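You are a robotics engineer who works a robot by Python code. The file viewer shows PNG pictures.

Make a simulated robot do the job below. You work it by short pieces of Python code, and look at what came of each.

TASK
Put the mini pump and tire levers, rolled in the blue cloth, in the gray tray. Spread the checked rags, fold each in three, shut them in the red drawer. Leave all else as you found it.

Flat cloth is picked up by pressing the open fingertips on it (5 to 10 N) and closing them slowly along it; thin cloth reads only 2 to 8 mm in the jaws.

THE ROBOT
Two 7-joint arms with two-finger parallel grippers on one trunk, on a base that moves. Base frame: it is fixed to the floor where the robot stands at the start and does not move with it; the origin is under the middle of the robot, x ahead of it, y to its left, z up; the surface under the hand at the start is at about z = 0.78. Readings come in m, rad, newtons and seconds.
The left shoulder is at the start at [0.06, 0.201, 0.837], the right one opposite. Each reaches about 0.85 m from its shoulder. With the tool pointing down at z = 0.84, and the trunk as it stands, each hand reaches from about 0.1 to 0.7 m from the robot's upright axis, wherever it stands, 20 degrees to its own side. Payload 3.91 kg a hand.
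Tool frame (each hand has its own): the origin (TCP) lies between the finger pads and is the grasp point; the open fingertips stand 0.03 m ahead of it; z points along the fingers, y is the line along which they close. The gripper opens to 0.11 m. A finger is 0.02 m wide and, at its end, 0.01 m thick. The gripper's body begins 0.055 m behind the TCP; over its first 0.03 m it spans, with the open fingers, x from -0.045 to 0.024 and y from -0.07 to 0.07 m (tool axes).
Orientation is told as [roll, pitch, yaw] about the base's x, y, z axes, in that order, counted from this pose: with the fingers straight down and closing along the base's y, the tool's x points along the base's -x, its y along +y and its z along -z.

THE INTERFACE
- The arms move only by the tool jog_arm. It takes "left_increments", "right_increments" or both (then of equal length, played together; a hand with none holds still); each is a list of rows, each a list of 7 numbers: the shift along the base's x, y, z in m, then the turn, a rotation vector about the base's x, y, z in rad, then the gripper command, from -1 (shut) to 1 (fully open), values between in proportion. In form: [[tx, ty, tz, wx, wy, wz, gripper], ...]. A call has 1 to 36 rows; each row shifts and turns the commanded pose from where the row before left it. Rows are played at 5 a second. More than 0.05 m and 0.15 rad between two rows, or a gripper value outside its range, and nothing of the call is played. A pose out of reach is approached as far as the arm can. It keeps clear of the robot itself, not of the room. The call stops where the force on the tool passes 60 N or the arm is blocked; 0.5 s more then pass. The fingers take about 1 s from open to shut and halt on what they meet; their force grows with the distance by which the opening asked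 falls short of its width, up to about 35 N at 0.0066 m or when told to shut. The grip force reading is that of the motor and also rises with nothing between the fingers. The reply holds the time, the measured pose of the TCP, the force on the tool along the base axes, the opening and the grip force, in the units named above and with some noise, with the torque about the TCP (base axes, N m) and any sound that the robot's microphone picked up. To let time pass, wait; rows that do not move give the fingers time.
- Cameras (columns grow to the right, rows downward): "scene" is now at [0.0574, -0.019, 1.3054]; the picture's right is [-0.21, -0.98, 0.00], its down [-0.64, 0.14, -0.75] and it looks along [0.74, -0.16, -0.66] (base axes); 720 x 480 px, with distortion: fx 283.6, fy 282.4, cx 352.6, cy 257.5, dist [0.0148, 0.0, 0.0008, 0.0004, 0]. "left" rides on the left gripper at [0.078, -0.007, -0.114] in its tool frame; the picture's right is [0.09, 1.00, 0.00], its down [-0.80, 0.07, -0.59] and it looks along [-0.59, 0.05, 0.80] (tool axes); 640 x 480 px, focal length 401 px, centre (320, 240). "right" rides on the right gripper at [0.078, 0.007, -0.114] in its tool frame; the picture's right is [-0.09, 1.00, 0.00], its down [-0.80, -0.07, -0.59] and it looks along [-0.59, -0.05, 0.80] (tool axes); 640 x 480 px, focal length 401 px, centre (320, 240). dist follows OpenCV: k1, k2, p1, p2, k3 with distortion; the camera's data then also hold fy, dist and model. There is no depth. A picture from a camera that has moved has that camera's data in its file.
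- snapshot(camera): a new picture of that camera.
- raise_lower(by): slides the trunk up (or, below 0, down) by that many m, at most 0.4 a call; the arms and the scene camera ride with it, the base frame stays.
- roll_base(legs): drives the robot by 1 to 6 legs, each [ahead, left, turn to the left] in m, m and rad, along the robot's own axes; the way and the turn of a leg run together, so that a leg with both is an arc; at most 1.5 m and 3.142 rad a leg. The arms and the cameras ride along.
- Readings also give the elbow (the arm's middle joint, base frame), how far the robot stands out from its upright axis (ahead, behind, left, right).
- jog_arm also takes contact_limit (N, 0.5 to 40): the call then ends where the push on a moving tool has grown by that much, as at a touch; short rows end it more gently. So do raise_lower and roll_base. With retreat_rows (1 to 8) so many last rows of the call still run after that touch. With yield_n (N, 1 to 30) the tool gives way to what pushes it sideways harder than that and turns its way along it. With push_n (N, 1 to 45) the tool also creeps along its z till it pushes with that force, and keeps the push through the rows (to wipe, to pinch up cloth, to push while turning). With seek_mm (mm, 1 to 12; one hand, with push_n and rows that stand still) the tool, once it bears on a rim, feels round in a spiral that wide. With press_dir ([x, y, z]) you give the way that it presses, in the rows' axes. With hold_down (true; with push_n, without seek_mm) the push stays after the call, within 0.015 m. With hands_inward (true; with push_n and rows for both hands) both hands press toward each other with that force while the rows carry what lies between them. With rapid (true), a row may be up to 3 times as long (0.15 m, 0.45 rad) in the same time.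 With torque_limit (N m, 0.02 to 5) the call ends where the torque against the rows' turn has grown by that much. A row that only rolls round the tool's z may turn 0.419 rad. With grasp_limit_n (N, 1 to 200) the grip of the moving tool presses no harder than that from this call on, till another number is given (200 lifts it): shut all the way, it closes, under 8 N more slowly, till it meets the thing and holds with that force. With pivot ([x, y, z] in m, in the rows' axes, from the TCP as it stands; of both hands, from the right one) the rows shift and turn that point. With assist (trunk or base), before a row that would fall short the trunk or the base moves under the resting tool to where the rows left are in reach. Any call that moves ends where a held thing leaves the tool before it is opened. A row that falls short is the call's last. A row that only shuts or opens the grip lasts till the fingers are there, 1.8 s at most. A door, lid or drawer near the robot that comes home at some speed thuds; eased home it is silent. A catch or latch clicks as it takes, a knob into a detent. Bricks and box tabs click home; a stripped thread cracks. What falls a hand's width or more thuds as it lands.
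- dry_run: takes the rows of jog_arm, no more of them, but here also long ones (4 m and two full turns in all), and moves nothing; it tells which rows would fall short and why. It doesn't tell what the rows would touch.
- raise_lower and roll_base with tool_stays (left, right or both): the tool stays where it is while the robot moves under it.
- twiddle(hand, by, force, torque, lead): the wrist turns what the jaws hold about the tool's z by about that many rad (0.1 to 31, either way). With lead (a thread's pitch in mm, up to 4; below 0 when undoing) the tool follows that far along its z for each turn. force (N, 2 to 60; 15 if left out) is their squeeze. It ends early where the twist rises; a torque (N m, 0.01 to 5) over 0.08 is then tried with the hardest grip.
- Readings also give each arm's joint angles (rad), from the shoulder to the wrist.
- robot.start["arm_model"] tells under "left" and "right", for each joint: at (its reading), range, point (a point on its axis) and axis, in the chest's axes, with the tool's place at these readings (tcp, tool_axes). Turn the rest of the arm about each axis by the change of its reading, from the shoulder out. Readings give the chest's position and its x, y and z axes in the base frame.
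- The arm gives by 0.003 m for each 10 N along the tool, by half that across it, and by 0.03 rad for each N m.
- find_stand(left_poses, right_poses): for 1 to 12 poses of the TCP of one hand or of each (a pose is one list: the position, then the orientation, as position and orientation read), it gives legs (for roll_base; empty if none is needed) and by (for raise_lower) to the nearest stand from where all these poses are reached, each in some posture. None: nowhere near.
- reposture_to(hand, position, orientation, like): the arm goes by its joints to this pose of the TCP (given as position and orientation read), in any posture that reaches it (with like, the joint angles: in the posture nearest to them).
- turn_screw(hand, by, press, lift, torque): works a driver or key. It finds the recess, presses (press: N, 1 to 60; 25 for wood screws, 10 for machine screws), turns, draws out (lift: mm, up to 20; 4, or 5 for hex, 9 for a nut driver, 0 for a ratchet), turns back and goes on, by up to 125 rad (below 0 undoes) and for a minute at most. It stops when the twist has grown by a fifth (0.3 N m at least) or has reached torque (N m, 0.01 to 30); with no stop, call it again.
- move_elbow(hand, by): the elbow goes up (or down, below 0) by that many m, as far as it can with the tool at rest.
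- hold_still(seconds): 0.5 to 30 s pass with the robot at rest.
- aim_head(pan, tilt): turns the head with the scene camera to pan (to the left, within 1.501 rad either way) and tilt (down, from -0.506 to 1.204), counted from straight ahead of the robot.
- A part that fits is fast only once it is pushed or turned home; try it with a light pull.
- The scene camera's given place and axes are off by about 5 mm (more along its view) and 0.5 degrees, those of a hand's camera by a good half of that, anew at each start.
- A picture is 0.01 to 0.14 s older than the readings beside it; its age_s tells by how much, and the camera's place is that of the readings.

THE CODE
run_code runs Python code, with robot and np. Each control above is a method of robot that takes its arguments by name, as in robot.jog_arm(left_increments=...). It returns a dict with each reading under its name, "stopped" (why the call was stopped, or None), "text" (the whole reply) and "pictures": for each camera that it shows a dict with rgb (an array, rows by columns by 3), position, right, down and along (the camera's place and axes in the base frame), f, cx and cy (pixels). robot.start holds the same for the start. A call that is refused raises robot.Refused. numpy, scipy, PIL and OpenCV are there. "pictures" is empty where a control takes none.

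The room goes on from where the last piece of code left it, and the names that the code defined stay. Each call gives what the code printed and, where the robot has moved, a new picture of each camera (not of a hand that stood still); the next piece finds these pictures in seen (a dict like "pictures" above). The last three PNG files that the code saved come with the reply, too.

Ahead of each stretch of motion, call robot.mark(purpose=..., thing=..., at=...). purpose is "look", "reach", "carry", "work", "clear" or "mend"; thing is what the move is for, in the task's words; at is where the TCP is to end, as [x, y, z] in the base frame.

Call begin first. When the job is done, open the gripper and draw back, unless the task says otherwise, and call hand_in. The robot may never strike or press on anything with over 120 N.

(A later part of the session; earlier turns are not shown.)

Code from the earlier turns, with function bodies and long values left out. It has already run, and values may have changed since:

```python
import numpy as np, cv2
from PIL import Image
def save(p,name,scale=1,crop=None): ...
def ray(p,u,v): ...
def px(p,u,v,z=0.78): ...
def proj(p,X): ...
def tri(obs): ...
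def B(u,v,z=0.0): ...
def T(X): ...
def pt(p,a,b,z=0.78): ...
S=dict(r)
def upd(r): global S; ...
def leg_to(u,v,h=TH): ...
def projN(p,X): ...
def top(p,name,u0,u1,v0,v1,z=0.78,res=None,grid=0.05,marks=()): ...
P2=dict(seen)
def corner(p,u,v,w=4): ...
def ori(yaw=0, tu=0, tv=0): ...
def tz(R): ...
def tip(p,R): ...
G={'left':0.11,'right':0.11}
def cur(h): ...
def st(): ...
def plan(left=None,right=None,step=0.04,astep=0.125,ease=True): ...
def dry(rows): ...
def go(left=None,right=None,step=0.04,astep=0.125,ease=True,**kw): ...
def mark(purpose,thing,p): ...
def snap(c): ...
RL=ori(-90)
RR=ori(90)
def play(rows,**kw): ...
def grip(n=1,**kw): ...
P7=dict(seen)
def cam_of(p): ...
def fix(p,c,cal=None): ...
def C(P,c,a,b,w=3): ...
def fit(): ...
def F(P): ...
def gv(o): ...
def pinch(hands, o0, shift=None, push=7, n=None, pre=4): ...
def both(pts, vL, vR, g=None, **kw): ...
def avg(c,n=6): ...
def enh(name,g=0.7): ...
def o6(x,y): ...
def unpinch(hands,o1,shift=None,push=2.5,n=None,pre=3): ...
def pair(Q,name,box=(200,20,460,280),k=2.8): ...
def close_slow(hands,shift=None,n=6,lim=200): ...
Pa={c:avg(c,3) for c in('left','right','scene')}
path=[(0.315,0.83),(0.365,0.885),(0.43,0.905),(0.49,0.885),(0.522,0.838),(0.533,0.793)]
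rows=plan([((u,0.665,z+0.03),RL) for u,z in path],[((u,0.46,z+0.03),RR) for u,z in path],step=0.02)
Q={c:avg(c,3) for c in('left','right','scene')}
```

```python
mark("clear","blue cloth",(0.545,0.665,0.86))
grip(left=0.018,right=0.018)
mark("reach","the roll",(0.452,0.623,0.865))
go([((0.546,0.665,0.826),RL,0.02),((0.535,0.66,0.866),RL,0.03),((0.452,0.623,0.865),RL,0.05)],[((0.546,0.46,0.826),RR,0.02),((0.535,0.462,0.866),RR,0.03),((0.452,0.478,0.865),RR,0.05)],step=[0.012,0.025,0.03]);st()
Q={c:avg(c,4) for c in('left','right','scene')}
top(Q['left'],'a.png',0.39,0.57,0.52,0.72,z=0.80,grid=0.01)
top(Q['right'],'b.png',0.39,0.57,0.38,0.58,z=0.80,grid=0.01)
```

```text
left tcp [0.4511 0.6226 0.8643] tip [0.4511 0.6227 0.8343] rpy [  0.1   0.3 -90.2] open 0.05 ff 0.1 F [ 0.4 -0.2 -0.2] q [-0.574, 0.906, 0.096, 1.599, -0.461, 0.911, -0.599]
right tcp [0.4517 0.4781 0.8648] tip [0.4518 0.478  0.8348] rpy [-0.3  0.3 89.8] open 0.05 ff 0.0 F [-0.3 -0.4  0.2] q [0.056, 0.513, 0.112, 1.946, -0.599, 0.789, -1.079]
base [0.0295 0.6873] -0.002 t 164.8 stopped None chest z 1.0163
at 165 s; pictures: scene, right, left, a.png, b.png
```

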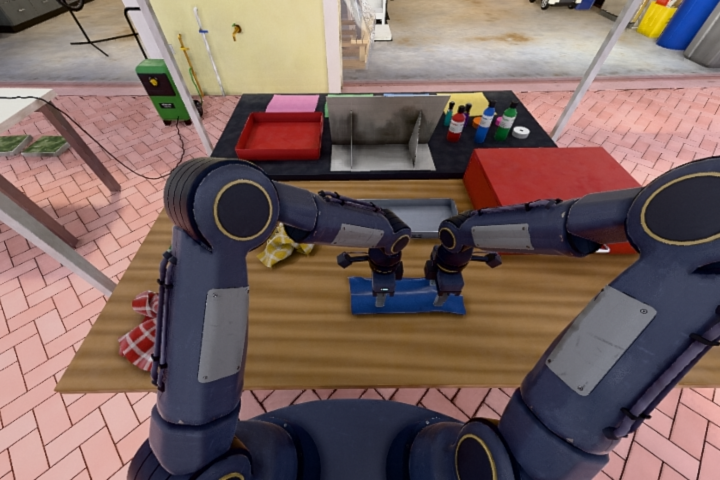

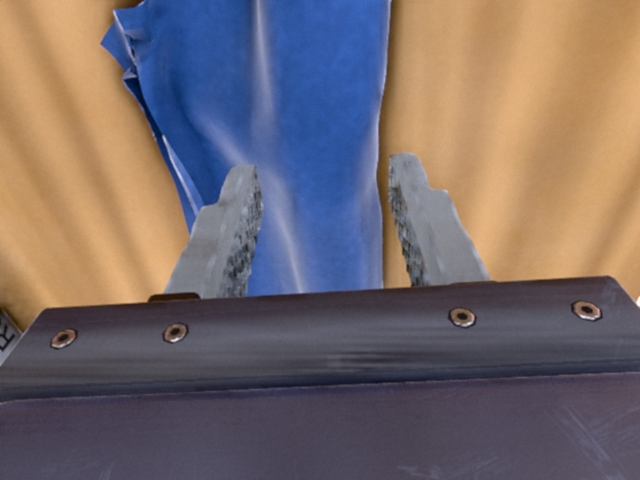

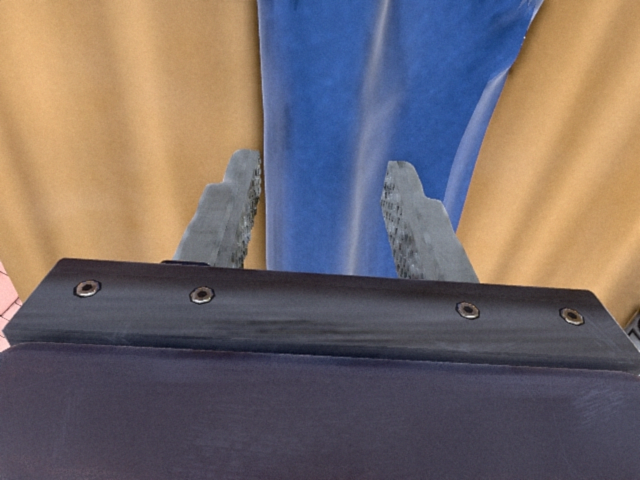

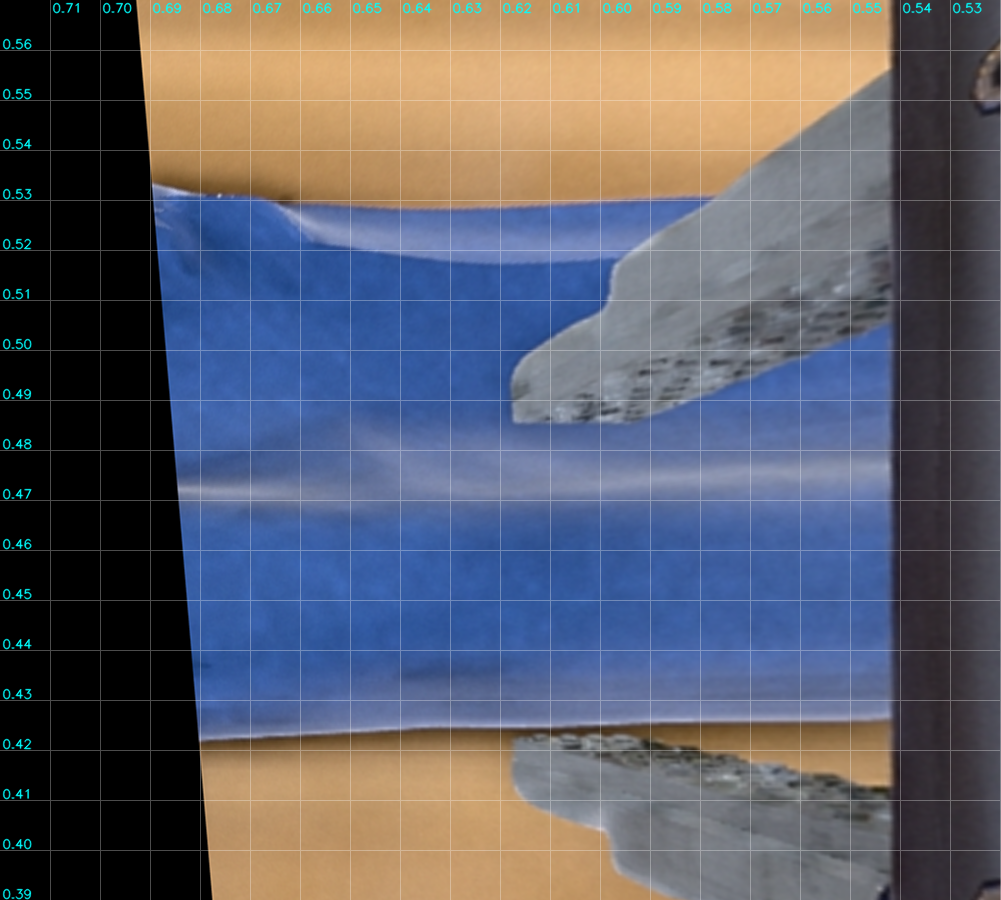

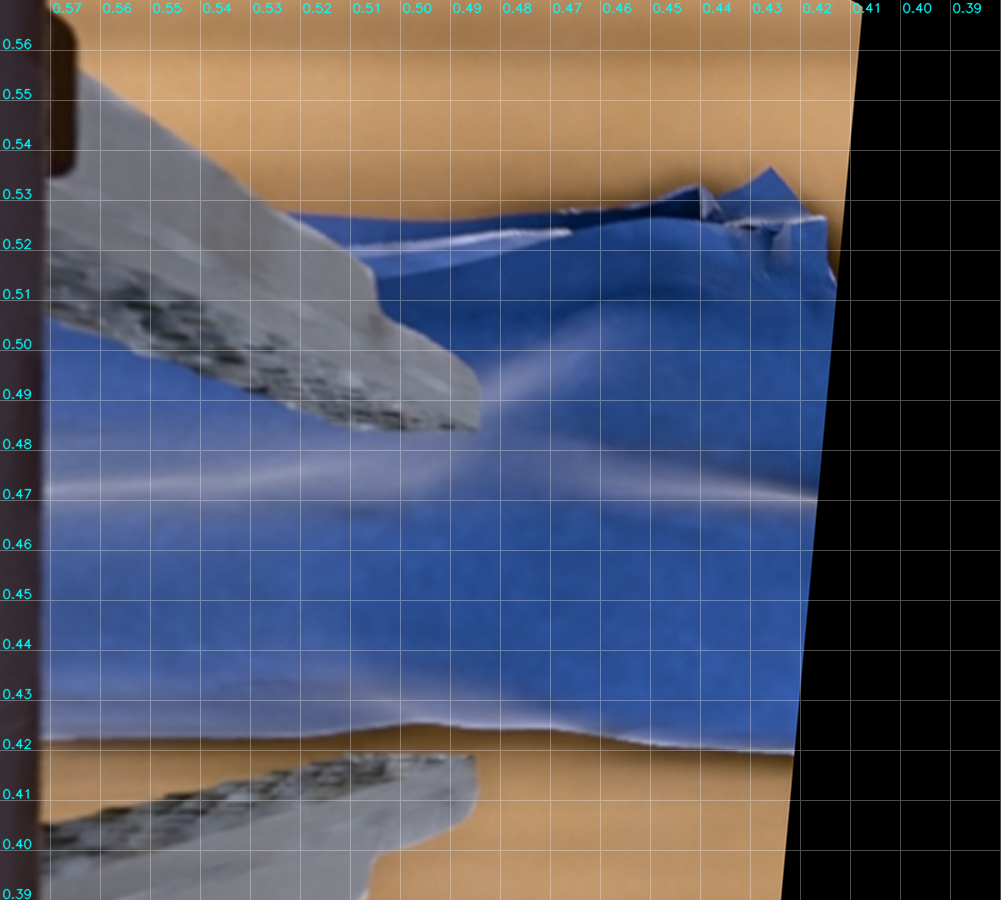

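```python
go([((0.4505,0.623,0.848),RL,0.056)],[((0.4505,0.478,0.848),RR,0.056)],step=0.015)
go([((0.4505,0.623,0.8245),RL)],[((0.4505,0.478,0.8235),RR)],step=0.005,ease=False,contact_limit=4);st()
rows={h:[[0,0,0,0,0,0,gv(o)] for o in (0.047,0.039,0.031,0.02,0.0,0.0)] for h in('left','right')}
play(rows,grasp_limit_n=30);st()
```

```text
left tcp [0.4507 0.6228 0.8243] tip [0.4506 0.6227 0.7943] rpy [ -0.1  -0.2 -89.7] open 0.056 ff 0.1 F [-0.1 -0.1  0. ] q [-0.56, 0.981, 0.073, 1.616, -0.482, 0.812, -0.578]
right tcp [0.4502 0.4774 0.8231] tip [0.4501 0.4774 0.7931] rpy [ 0.2  0.  90. ] open 0.056 ff 0.0 F [-0.4 -0.1  0.3] q [0.068, 0.609, 0.072, 1.96, -0.651, 0.681, -1.047]
base [0.0295 0.6873] -0.002 t 167.2 stopped None chest z 1.0163
left tcp [0.4498 0.6229 0.8249] tip [0.4498 0.6228 0.7949] rpy [ -0.2  -0.2 -89.9] open 0.0248 ff 27.3 F [-0.2 -2.   0.3] q [-0.559, 0.979, 0.077, 1.618, -0.482, 0.813, -0.581]
right tcp [0.4508 0.4777 0.8235] tip [0.4505 0.4779 0.7935] rpy [ 0.4 -0.5 90. ] open 0.0273 ff 27.5 F [-0.1  1.8  0.2] q [0.077, 0.611, 0.079, 1.955, -0.641, 0.684, -1.058]
base [0.0295 0.6873] -0.002 t 170.0 stopped None chest z 1.0163
at 170 s; pictures: scene, right, left
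```

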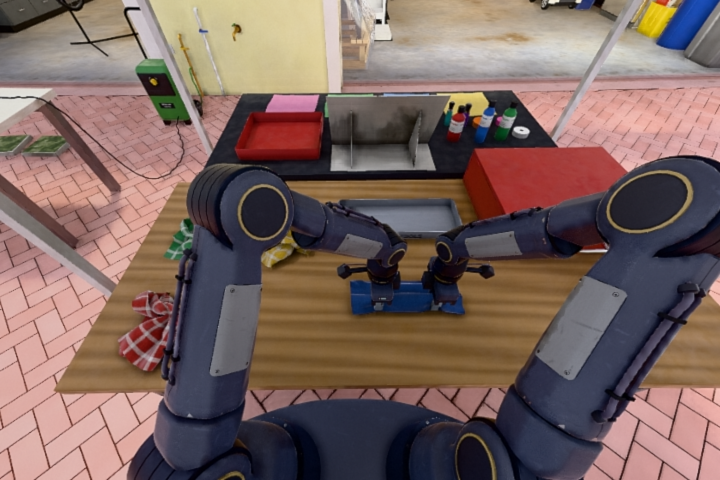

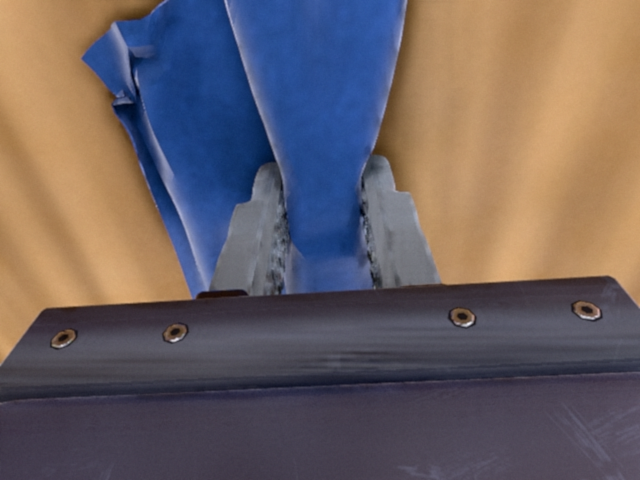

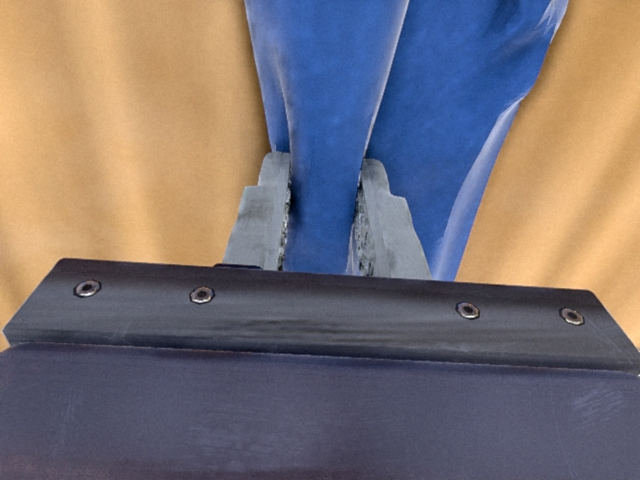

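```python
mark("carry","the roll",(0.75,0.616,0.826))
r=upd(robot.roll_base(legs=[leg_to(0.038,0.56)],tool_stays='both'));st()
def two(pts,vL,vR,**kw):
    L=[];Rr=[]
    for u,z,t,dv in pts:
        a=ori(-90,t);b=ori(90,t)
        L.append((tip((u,vL+dv,z),a),a));Rr.append((tip((u,vR+dv,z),b),b))
    return plan(L,Rr,**kw)
vL=cur('left')[0][1];vR=cur('right')[0][1];print(vL,vR)
dv=0.543-(vL+vR)/2
rows=two([(0.457,0.825,0,0),(0.49,0.868,0,dv/3),(0.62,0.868,-5,dv),(0.69,0.848,-12,dv),(0.73,0.838,-16,dv),(0.752,0.809,-18,dv)],vL,vR,step=[0.015,0.02,0.03,0.025,0.02,0.012])
print(len(rows['left']),dry(rows)['text'])
```

```text
left tcp [0.4494 0.6242 0.825 ] tip [0.4493 0.6241 0.795 ] rpy [ -0.2  -0.2 -89.9] open 0.0248 ff 28.5 F [-0.6 -0.8  0. ] q [-0.347, 0.77, 0.024, 1.894, -0.552, 0.686, -0.738]
right tcp [0.4502 0.4792 0.8233] tip [0.45   0.4793 0.7933] rpy [ 0.4 -0.3 90. ] open 0.0273 ff 27.4 F [ 0.3 -0.   0.5] q [-0.234, 0.747, 0.098, 1.918, -0.634, 0.7, -0.724]
base [0.0346 0.5615] 0.003 t 173.1 stopped None chest z 1.0163
0.6241764442275142 0.4791918078267895
18 every row is in reach
at 173 s; pictures: scene
```

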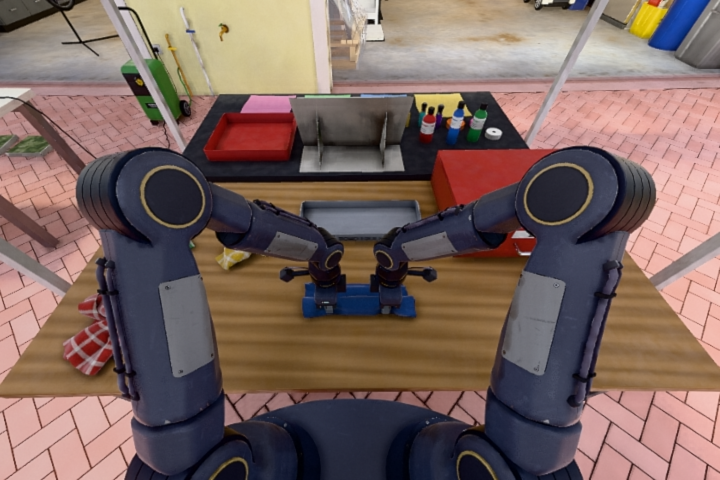

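```python
play(two([(0.457,0.825,0,0),(0.49,0.868,0,dv/3),(0.63,0.866,-6,dv)],vL,vR,step=[0.015,0.02,0.03]));st()
Q={c:avg(c,2) for c in('left','right','scene')}
save(Q['scene'],'b.png',7,(280,185,440,285))
```

```text
left tcp [0.6266 0.6155 0.8956] tip [0.6297 0.6153 0.8658] rpy [  6.   -0.2 -90.3] open 0.0248 ff 27.3 F [-0.6 -1.  -0.6] q [-0.274, 0.942, 0.084, 1.206, -0.499, 1.058, -1.009]
right tcp [0.6269 0.4703 0.8961] tip [0.63   0.4703 0.8663] rpy [-6.1  0.  89.8] open 0.0269 ff 27.1 F [-0.   1.2 -0.7] q [-0.168, 0.895, 0.154, 1.257, -0.565, 1.054, -1.023]
base [0.0346 0.5616] 0.003 t 176.0 stopped None chest z 1.0163
at 176 s; pictures: scene, right, left, b.png
```

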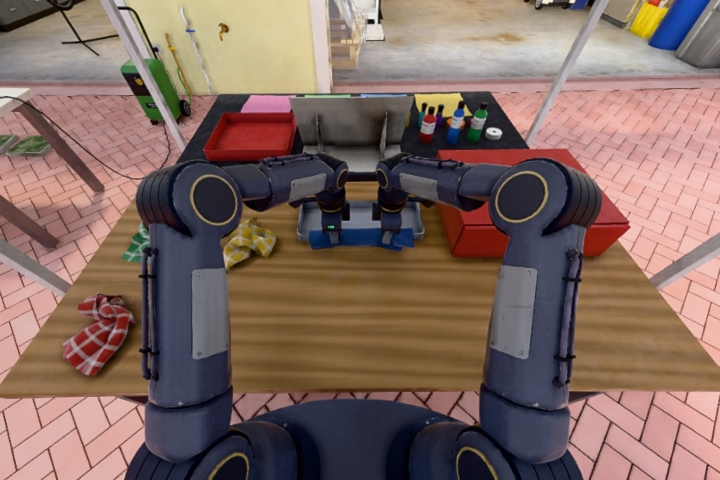

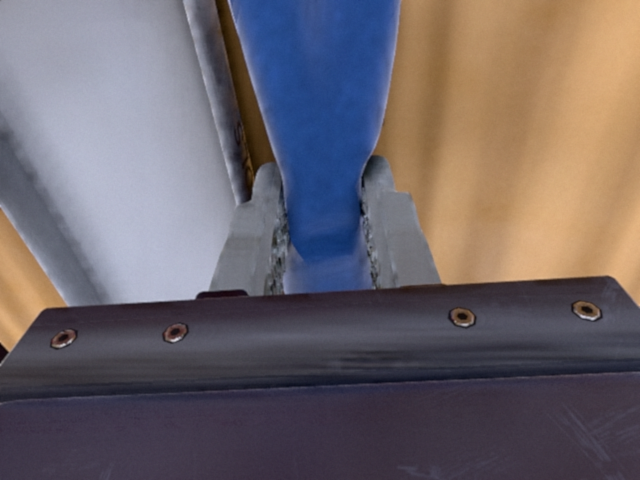

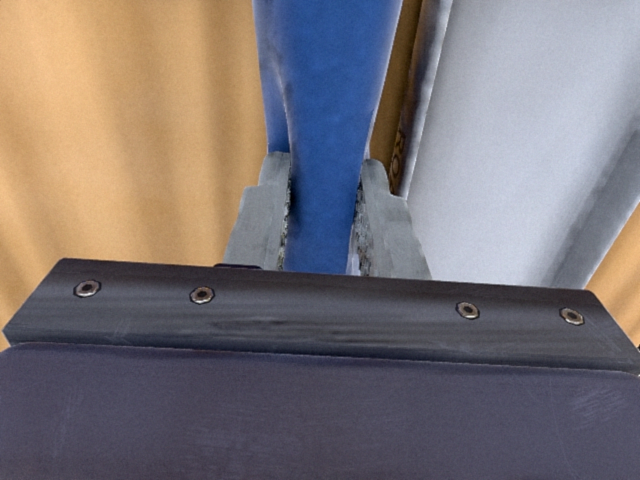

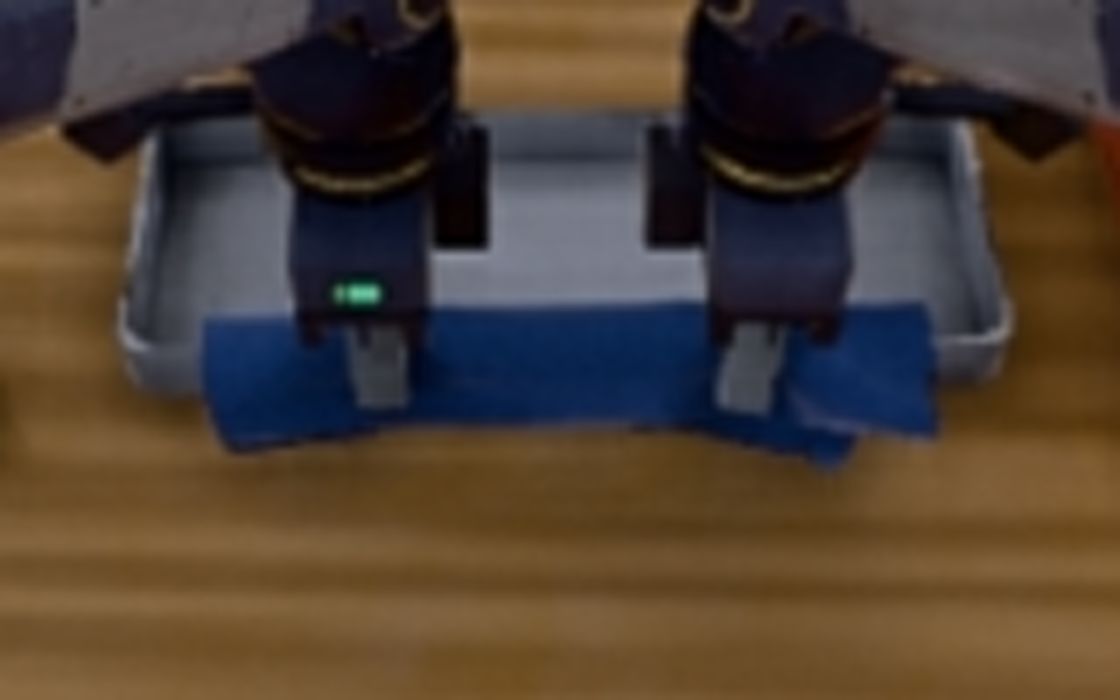

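```python
play(two([(0.69,0.846,-12,dv),(0.728,0.838,-15,dv),(0.750,0.812,-17,dv)],vL,vR,step=[0.02,0.018,0.012]));st()
play(two([(0.758,0.795,-17,dv)],vL,vR,step=0.004,ease=False),contact_limit=2.5);st()
Q={c:avg(c,2) for c in('left','right','scene')}
save(Q['scene'],'b.png',7,(280,170,440,270))
```

```text
left tcp [0.7414 0.6156 0.8403] tip [0.7502 0.6158 0.8116] rpy [ 17.1   0.3 -89.7] open 0.0248 ff 27.2 F [-2.4  1.2 -1.2] q [-0.232, 1.253, 0.049, 0.77, -0.559, 0.967, -1.091]
right tcp [0.7418 0.4708 0.8406] tip [0.7505 0.4708 0.8119] rpy [-17.   -0.1  89.8] open 0.0269 ff 27.1 F [ 1.5 -0.9  0.6] q [-0.14, 1.201, 0.122, 0.834, -0.627, 0.944, -1.117]
base [0.0346 0.5616] 0.003 t 178.8 stopped None chest z 1.0163
  >> stopped in row 5 (right hand): the force on the tool changed by as much as was asked; the commanded pose now lies on the row's line, as far along as the tool got
left tcp [0.7463 0.6152 0.8312] tip [0.7551 0.6151 0.8025] rpy [ 17.   -0.2 -89.9] open 0.0248 ff 27.9 F [-2.2  0.7  0.9] q [-0.22, 1.286, 0.056, 0.728, -0.553, 0.97, -1.11]
right tcp [0.7469 0.4701 0.8312] tip [0.7557 0.4702 0.8025] rpy [-17.1  -0.2  89.7] open 0.0269 ff 27.7 F [ 0.6 -0.7  1.5] q [-0.133, 1.232, 0.122, 0.799, -0.625, 0.942, -1.127]
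base [0.0346 0.5616] 0.003 t 180.5 stopped stopped in row 5 (right hand): the force on the tool changed by as much as was asked; the commanded pose now lies on the row's line, as far along as the tool got chest z 1.0162
at 181 s; pictures: scene, right, left, b.png
```

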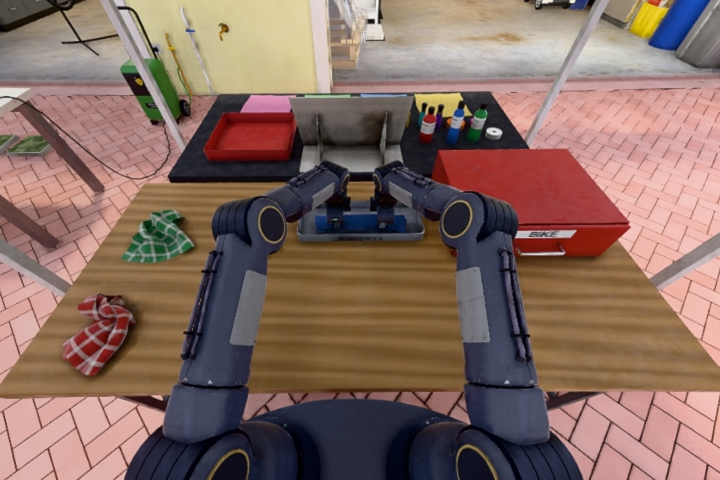

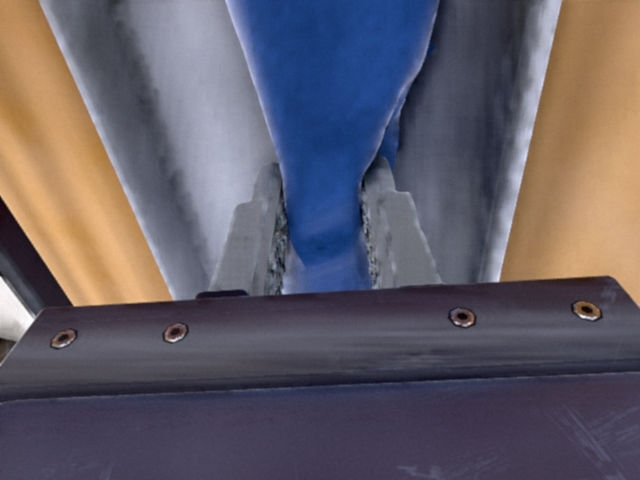

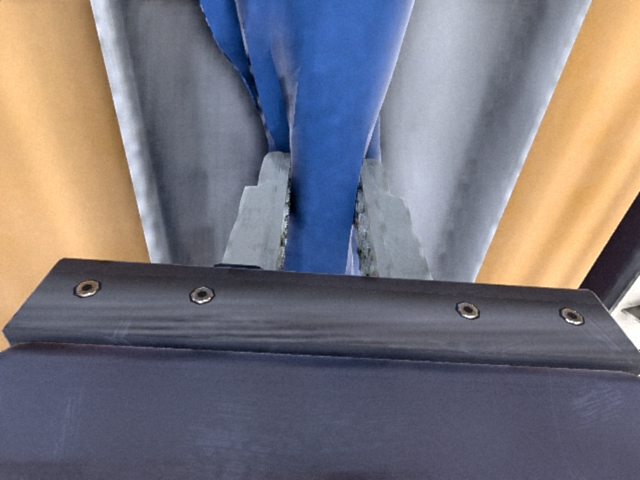

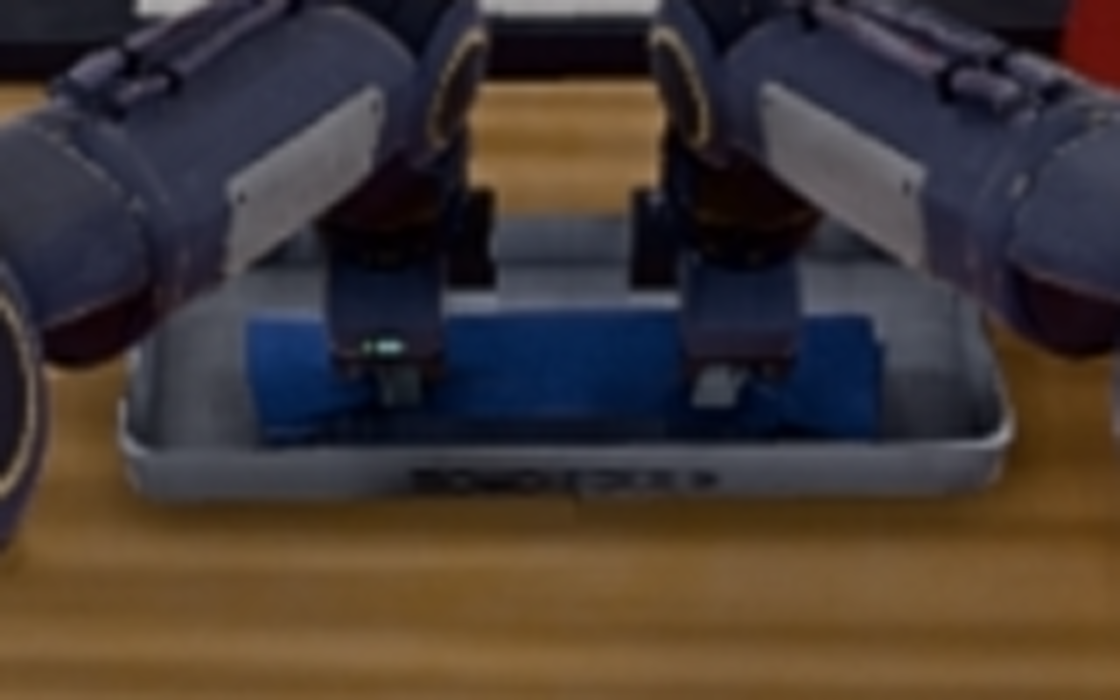

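```python
mark("clear","the roll",(0.70,0.615,0.89))
grip(left=0.038,right=0.04)
a=ori(-90,-15);b=ori(90,-15)
go([(tip((0.742,0.615,0.85),a),a,0.04),(tip((0.735,0.625,0.885),a),a,0.05)],[(tip((0.742,0.47,0.85),b),b,0.04),(tip((0.735,0.46,0.885),b),b,0.05)],step=0.025)
Pa={c:avg(c,2) for c in('left','right')}
Image.fromarray(np.hstack([Pa['left']['rgb'],Pa['right']['rgb']])).save('a.png')
mark("reach","yellow checked rag",(0.60,0.80,0.97))
go([((0.64,0.68,0.95),ori(-70),0.05),((0.57,0.76,0.97),ori(-30),0.05)],[((0.60,0.45,0.94),RR,0.04),((0.46,0.42,0.94),ori(60),0.03)]);st()
r=upd(robot.roll_base(legs=[leg_to(0.03,0.70)]));st()
Q={c:avg(c,4) for c in('left','scene')}
save(Q['scene'],'b.png',5,(140,180,480,290))
```

```text
left tcp [0.5696 0.7601 0.9697] tip [0.5696 0.7601 0.9397] rpy [  0.    0.  -30.3] open 0.0508 ff 0.1 F [0. 0. 0.] q [-0.197, 0.609, -0.115, 1.393, -0.305, 1.196, -0.307]
right tcp [0.4598 0.4202 0.9397] tip [0.4599 0.4201 0.9097] rpy [-0.4  0.  60. ] open 0.029 ff 0.0 F [-0.4 -0.   0.2] q [-0.222, 0.431, 0.061, 1.862, -0.443, 0.99, -0.499]
base [0.0347 0.5616] 0.003 t 187.9 stopped None chest z 1.0163
left tcp [0.5658 0.8986 0.9698] tip [0.5658 0.8986 0.9398] rpy [  0.    0.  -30.6] open 0.0508 ff 0.1 F [-0.1 -0.  -0.1] q [-0.197, 0.609, -0.115, 1.391, -0.305, 1.196, -0.309]
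right tcp [0.4548 0.5591 0.9398] tip [0.455  0.559  0.9098] rpy [-0.4  0.  59.9] open 0.029 ff 0.0 F [-0.5  0.2  0.2] q [-0.222, 0.431, 0.061, 1.862, -0.443, 0.99, -0.499]
base [0.0278 0.7014] -0.003 t 189.6 stopped None chest z 1.0163
at 190 s; pictures: scene, right, left, a.png, b.png
```

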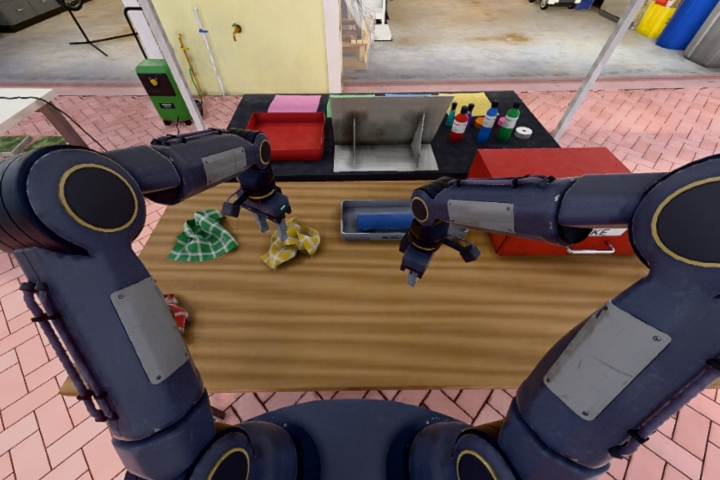

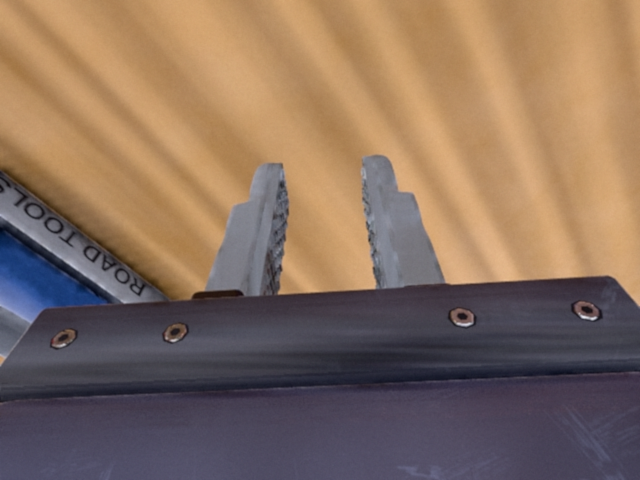

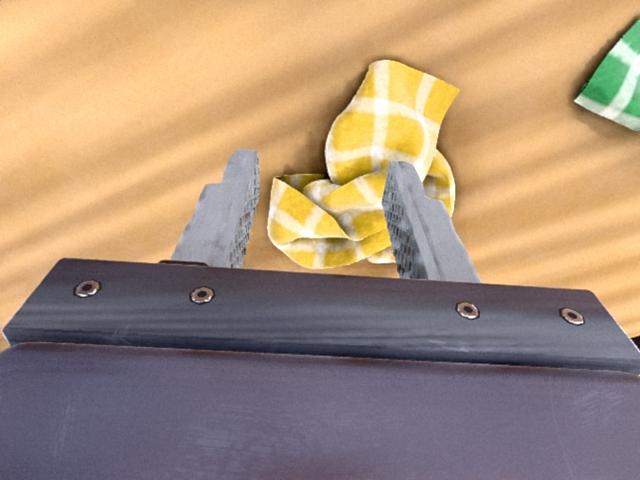

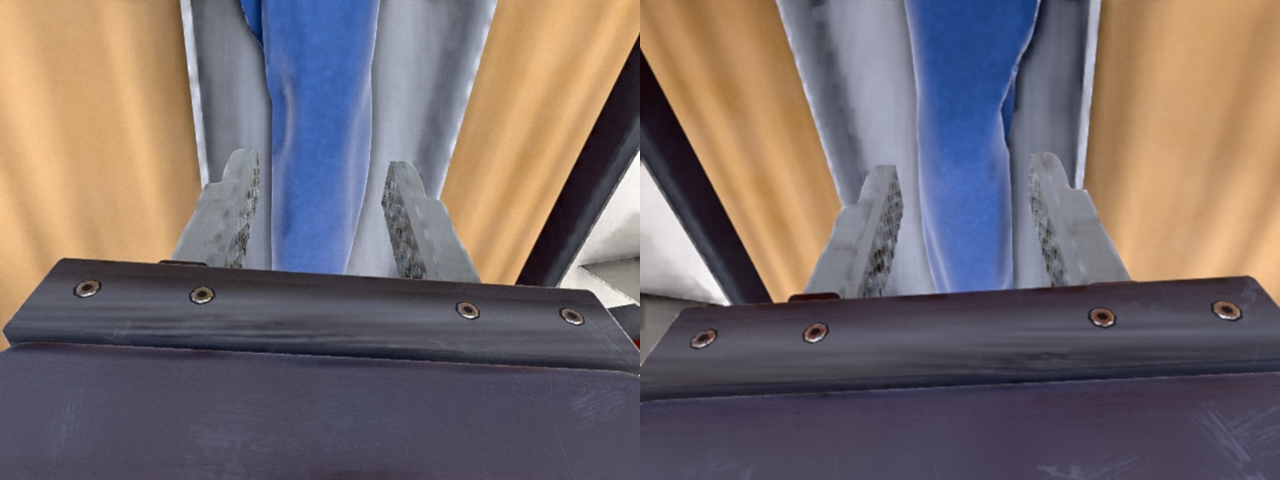

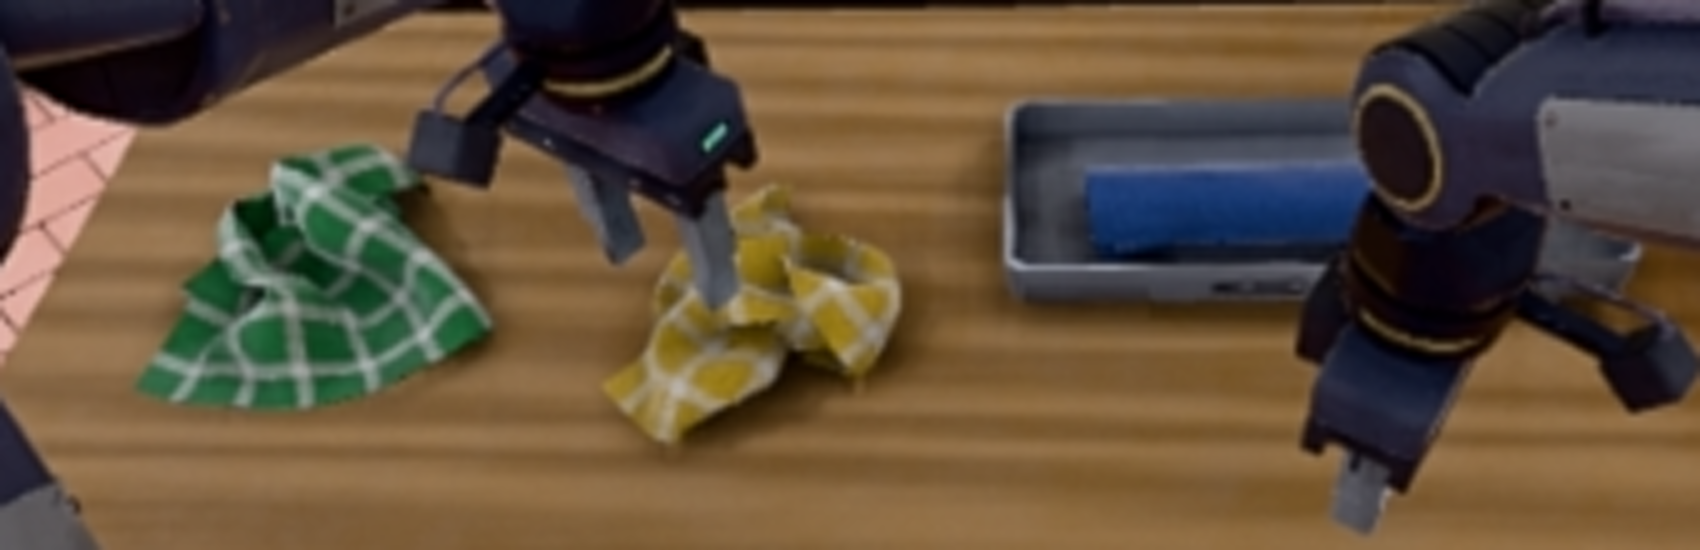

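```python
Y1=avg('left',8)
save(Y1,'a.png',5,(250,45,480,280))
Y0=fix(P7['left'],'left');save(Y0,'b.png',4,(470,0,640,260))
Ys=Q['scene']
print(tri([(Y1,459,89),(Ys,140+602/5,180+388/5),(fix(P2['left'],'left'),245,203)]))
X,e=tri([(Y1,459,89),(Ys,140+602/5-0.4,180+388/5-0.4),(fix(P2['left'],'left'),245,203)]);print(T(X),e)
X,e=tri([(Y1,357,240),(Ys,140+787/5-0.4,180+258/5-0.4)]);print(T(X),e)
```

```text
(array([0.8616, 0.7877, 0.776 ]), [array([-0.7,  0. ]), array([ 0. , -0.5]), array([ 0.6, -1.1])])
[0.6202 0.9884 0.7785] [array([ 0. , -0.3]), array([ 0.1, -0.3]), array([ 0.3, -0.7])]
[0.6856 0.8756 0.8238] [array([0. , 0.4]), array([-0. ,  0.1])]
at 190 s; pictures: a.png, b.png
```

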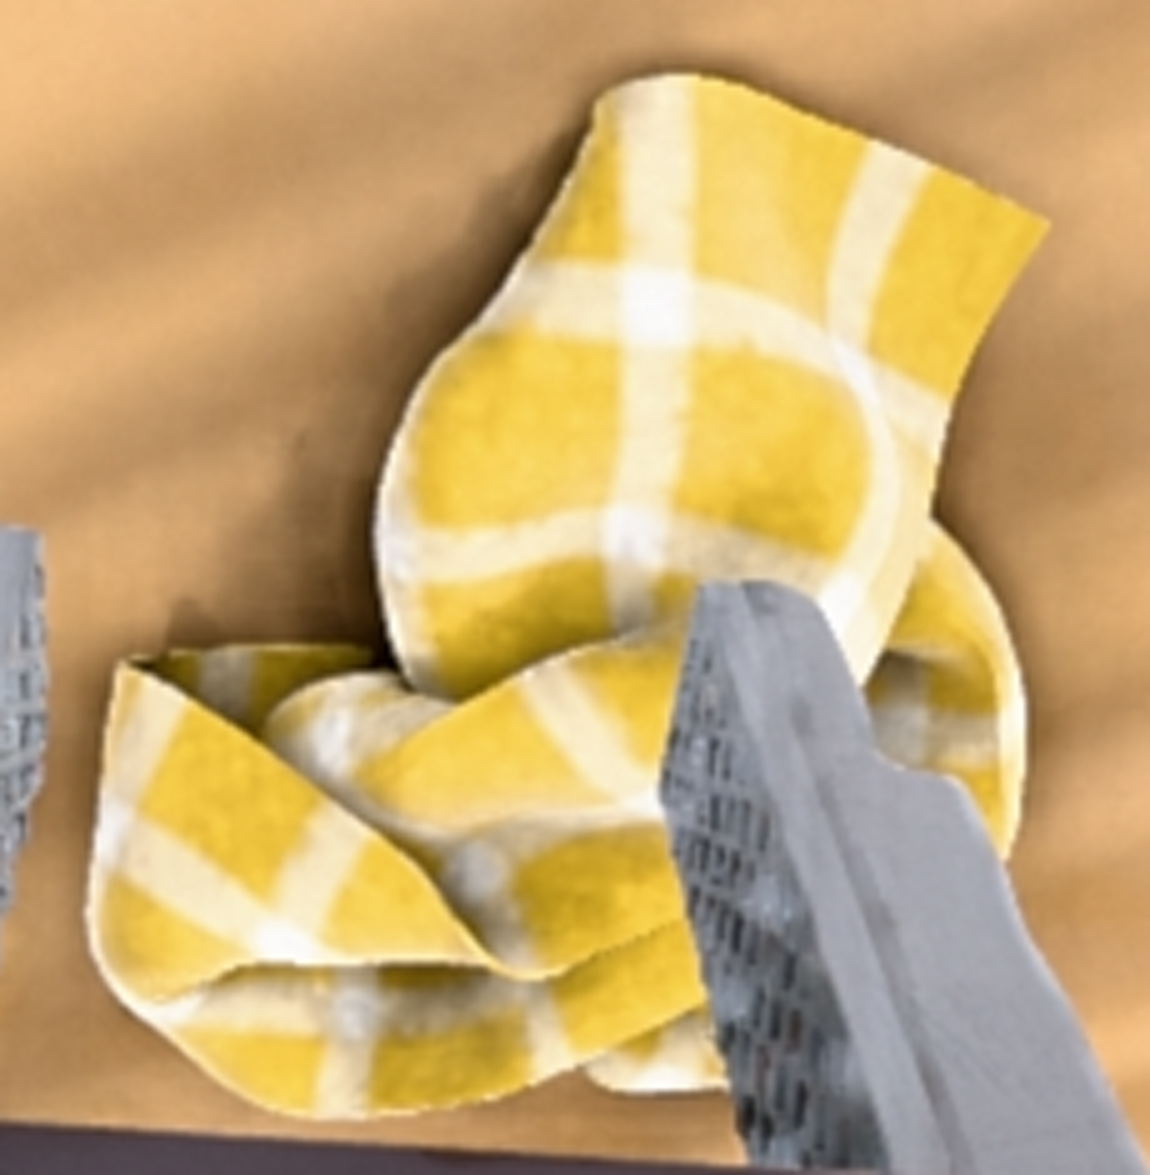

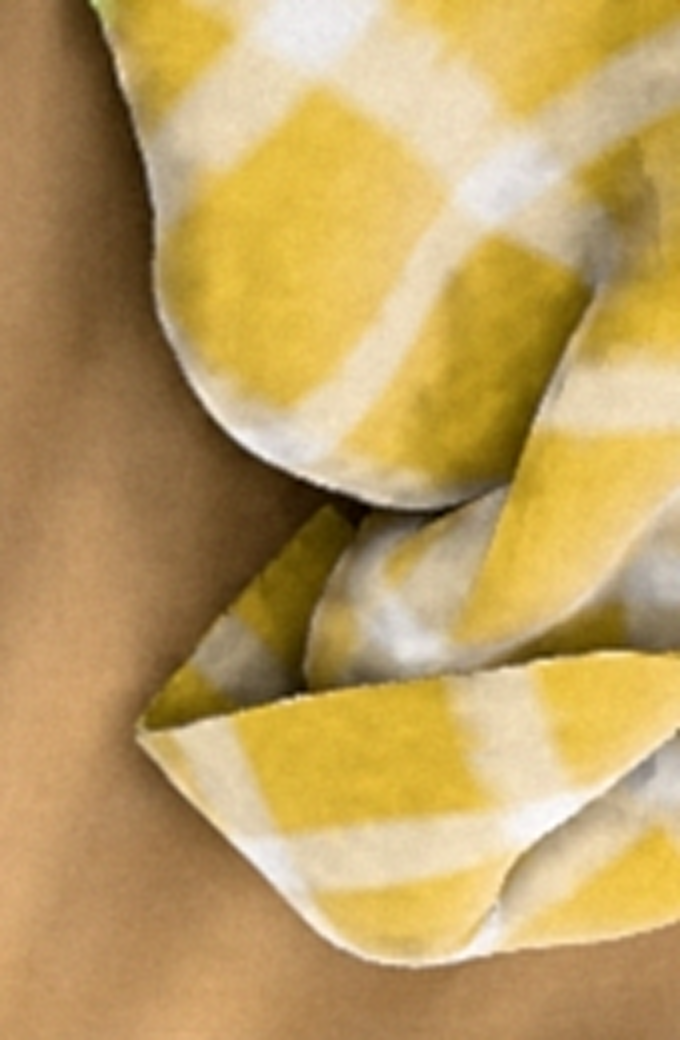

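```python
A=pt(Y1,459.5,89,0.7815);e1=pt(Y1,410,67,0.783)-A;e2=pt(Y1,441,120,0.783)-A
bis=e1/np.linalg.norm(e1)+e2/np.linalg.norm(e2);bis[2]=0;bis/=np.linalg.norm(bis);print(A,e1,e2,bis)
def yaw_for(d,near=0):
    y=np.degrees(np.arctan2(-d[0],d[1]))
    return y+180*np.round((near-y)/180)
yw=yaw_for(bis,0);Rk=ori(yw);c=A+bis*0.018;print(yw,c)
mark("reach","yellow rag's corner",(c[0],c[1],0.812))
go([((c[0]-0.005,c[1]-0.005,0.89),Rk,0.022),((c[0],c[1],0.85),Rk,0.022)]);st()
Q={'left':avg('left',3)}
top(Q['left'],'a.png',0.55,0.68,0.90,1.03,z=0.7815,grid=0.01,marks=[c,A])
```

```text
[0.6194 0.9882 0.7815] [-0.031  -0.0285  0.0015] [ 0.0164 -0.0188  0.0015] [-0.0569 -0.9984  0.    ]
-3.2631124930803423 [0.6184 0.9702 0.7815]
left tcp [0.6178 0.9704 0.8494] tip [0.6178 0.9703 0.8194] rpy [-0.2  0.1 -3.4] open 0.022 ff 0.1 F [-0.2 -0.1 -0.3] q [-0.024, 0.88, -0.218, 1.23, -0.209, 1.014, -0.061]
right tcp [0.4546 0.5588 0.9398] tip [0.4548 0.5587 0.9098] rpy [-0.4  0.  59.8] open 0.029 ff 0.0 F [-0.4  0.2  0.1] q [-0.222, 0.429, 0.061, 1.862, -0.443, 0.99, -0.499]
base [0.0278 0.7015] -0.003 t 191.3 stopped None chest z 1.0163
at 191 s; pictures: scene, left, a.png
```

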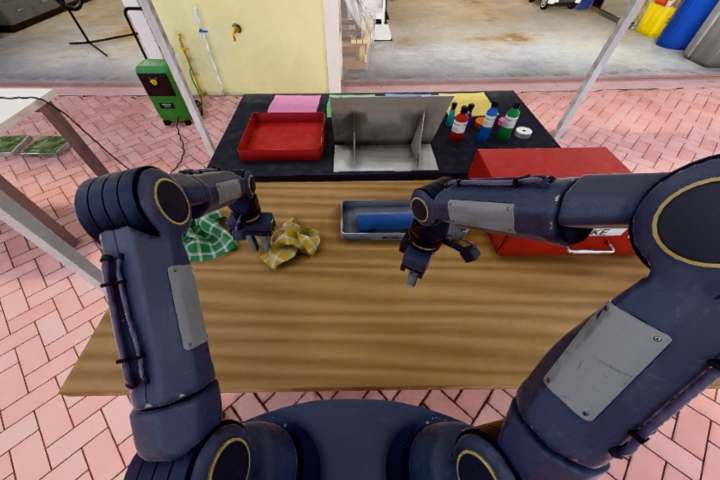

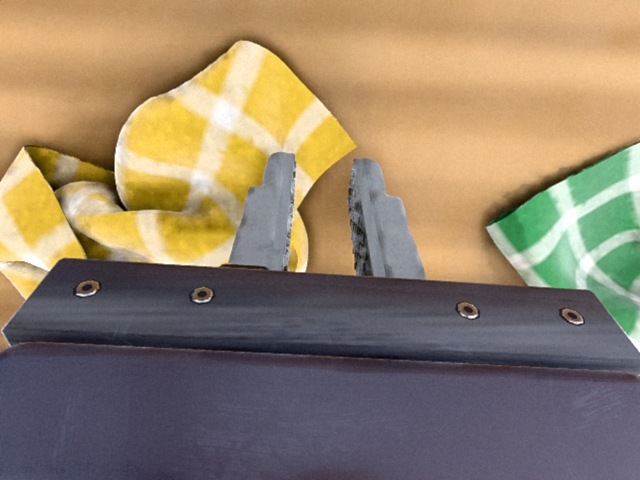

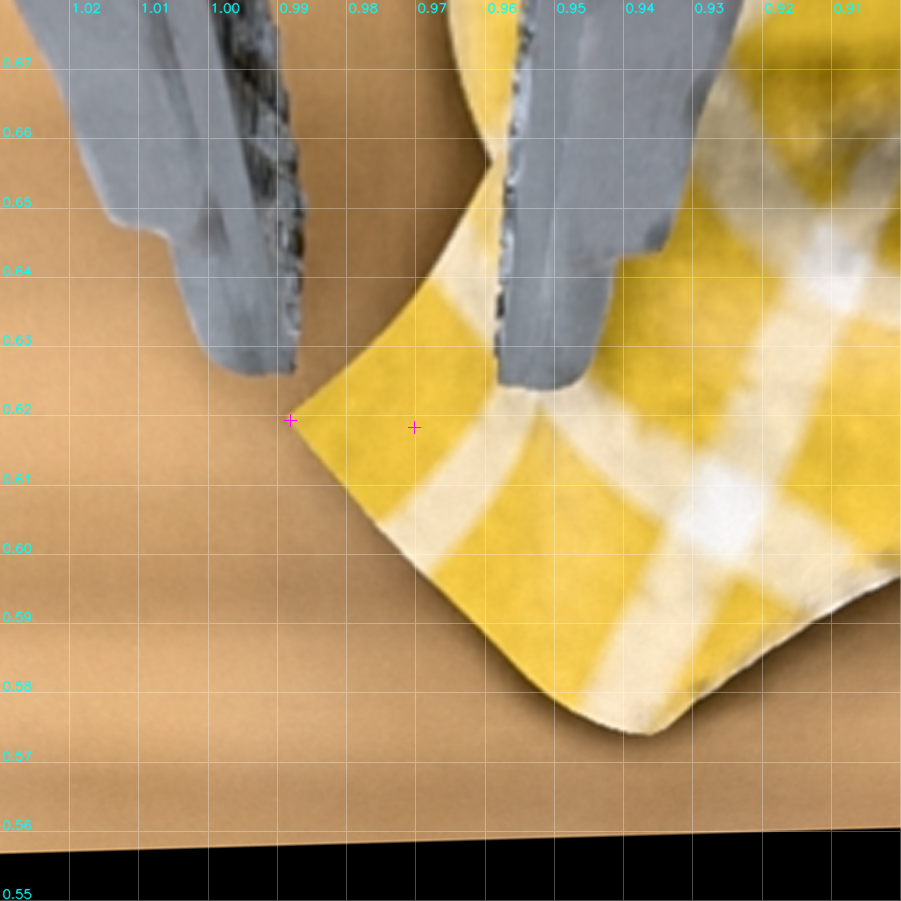

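```python
def pinch(hands,o0=None,shift=None,push=7,n=None,pre=3):
    rows={};n=n or max(4,int(round(max(G[h] for h in hands)/0.005)))
    for h in hands:
        o=G[h];d=B(*shift[h])/n if shift and h in shift else np.zeros(3)
        rows[h]=[[0,0,0,0,0,0,gv(o)]]*pre+[[float(d[0]),float(d[1]),float(d[2]),0,0,0,gv(o*(1-(i+1)/n))] for i in range(n)]+[[0,0,0,0,0,0,-1.0]]*3
    return play(rows,push_n=push,grasp_limit_n=200)
go([((0.6185,0.9685,0.8128),Rk,0.022)],step=0.018)
mark("work","yellow rag, lifted by its corner",(0.50,0.78,1.16))
pinch(['left'],shift={'left':(0,0.005,0)});st()
Pa=avg('left',2);save(Pa,'a.png',2,(160,20,480,280))
if S['left_opening']>0.0008:
    go([((0.62,0.955,0.90),Rk),((0.60,0.90,1.08),Rk),((0.50,0.78,1.16),Rk)],[None,((0.45,0.50,0.93),ori(80),0.04),((0.45,0.48,0.93),ori(90),0.04)],step=0.035);st()
    robot.hold_still(seconds=1)
    Q={c:avg(c,3) for c in('left','right','scene')};save(Q['scene'],'b.png',4,(220,100,460,330))
```

```text
left tcp [0.6195 0.9718 0.8115] tip [0.6197 0.9718 0.7815] rpy [ 0.  -0.3 -3. ] open 0.0018 ff 35.1 F [ 0.6 -2.2  8.1] q [0.002, 0.946, -0.22, 1.234, -0.209, 0.932, -0.056]
right tcp [0.4546 0.5585 0.9397] tip [0.4548 0.5584 0.9097] rpy [-0.4  0.  59.8] open 0.029 ff 0.1 F [-0.3  0.   0.4] q [-0.222, 0.431, 0.061, 1.862, -0.443, 0.99, -0.499]
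base [0.0278 0.7015] -0.003 t 194.6 stopped None chest z 1.0163
left tcp [0.4992 0.7802 1.1563] tip [0.4991 0.7804 1.1263] rpy [ 0.2  0.3 -3.5] open 0.0014 ff 34.8 F [-0.1  0.4 -0.2] q [-0.613, 0.49, -0.155, 1.134, -0.241, 1.686, 0.405]
right tcp [0.4505 0.4793 0.9305] tip [0.4506 0.4794 0.9005] rpy [-0.1 -0.3 89.9] open 0.0392 ff 0.1 F [-0.6 -0.2  0.2] q [0.031, 0.356, 0.112, 1.899, -0.473, 0.965, -1.213]
base [0.0278 0.7015] -0.003 t 197.9 stopped None chest z 1.0163
at 200 s; pictures: scene, right, left, a.png, b.png
```

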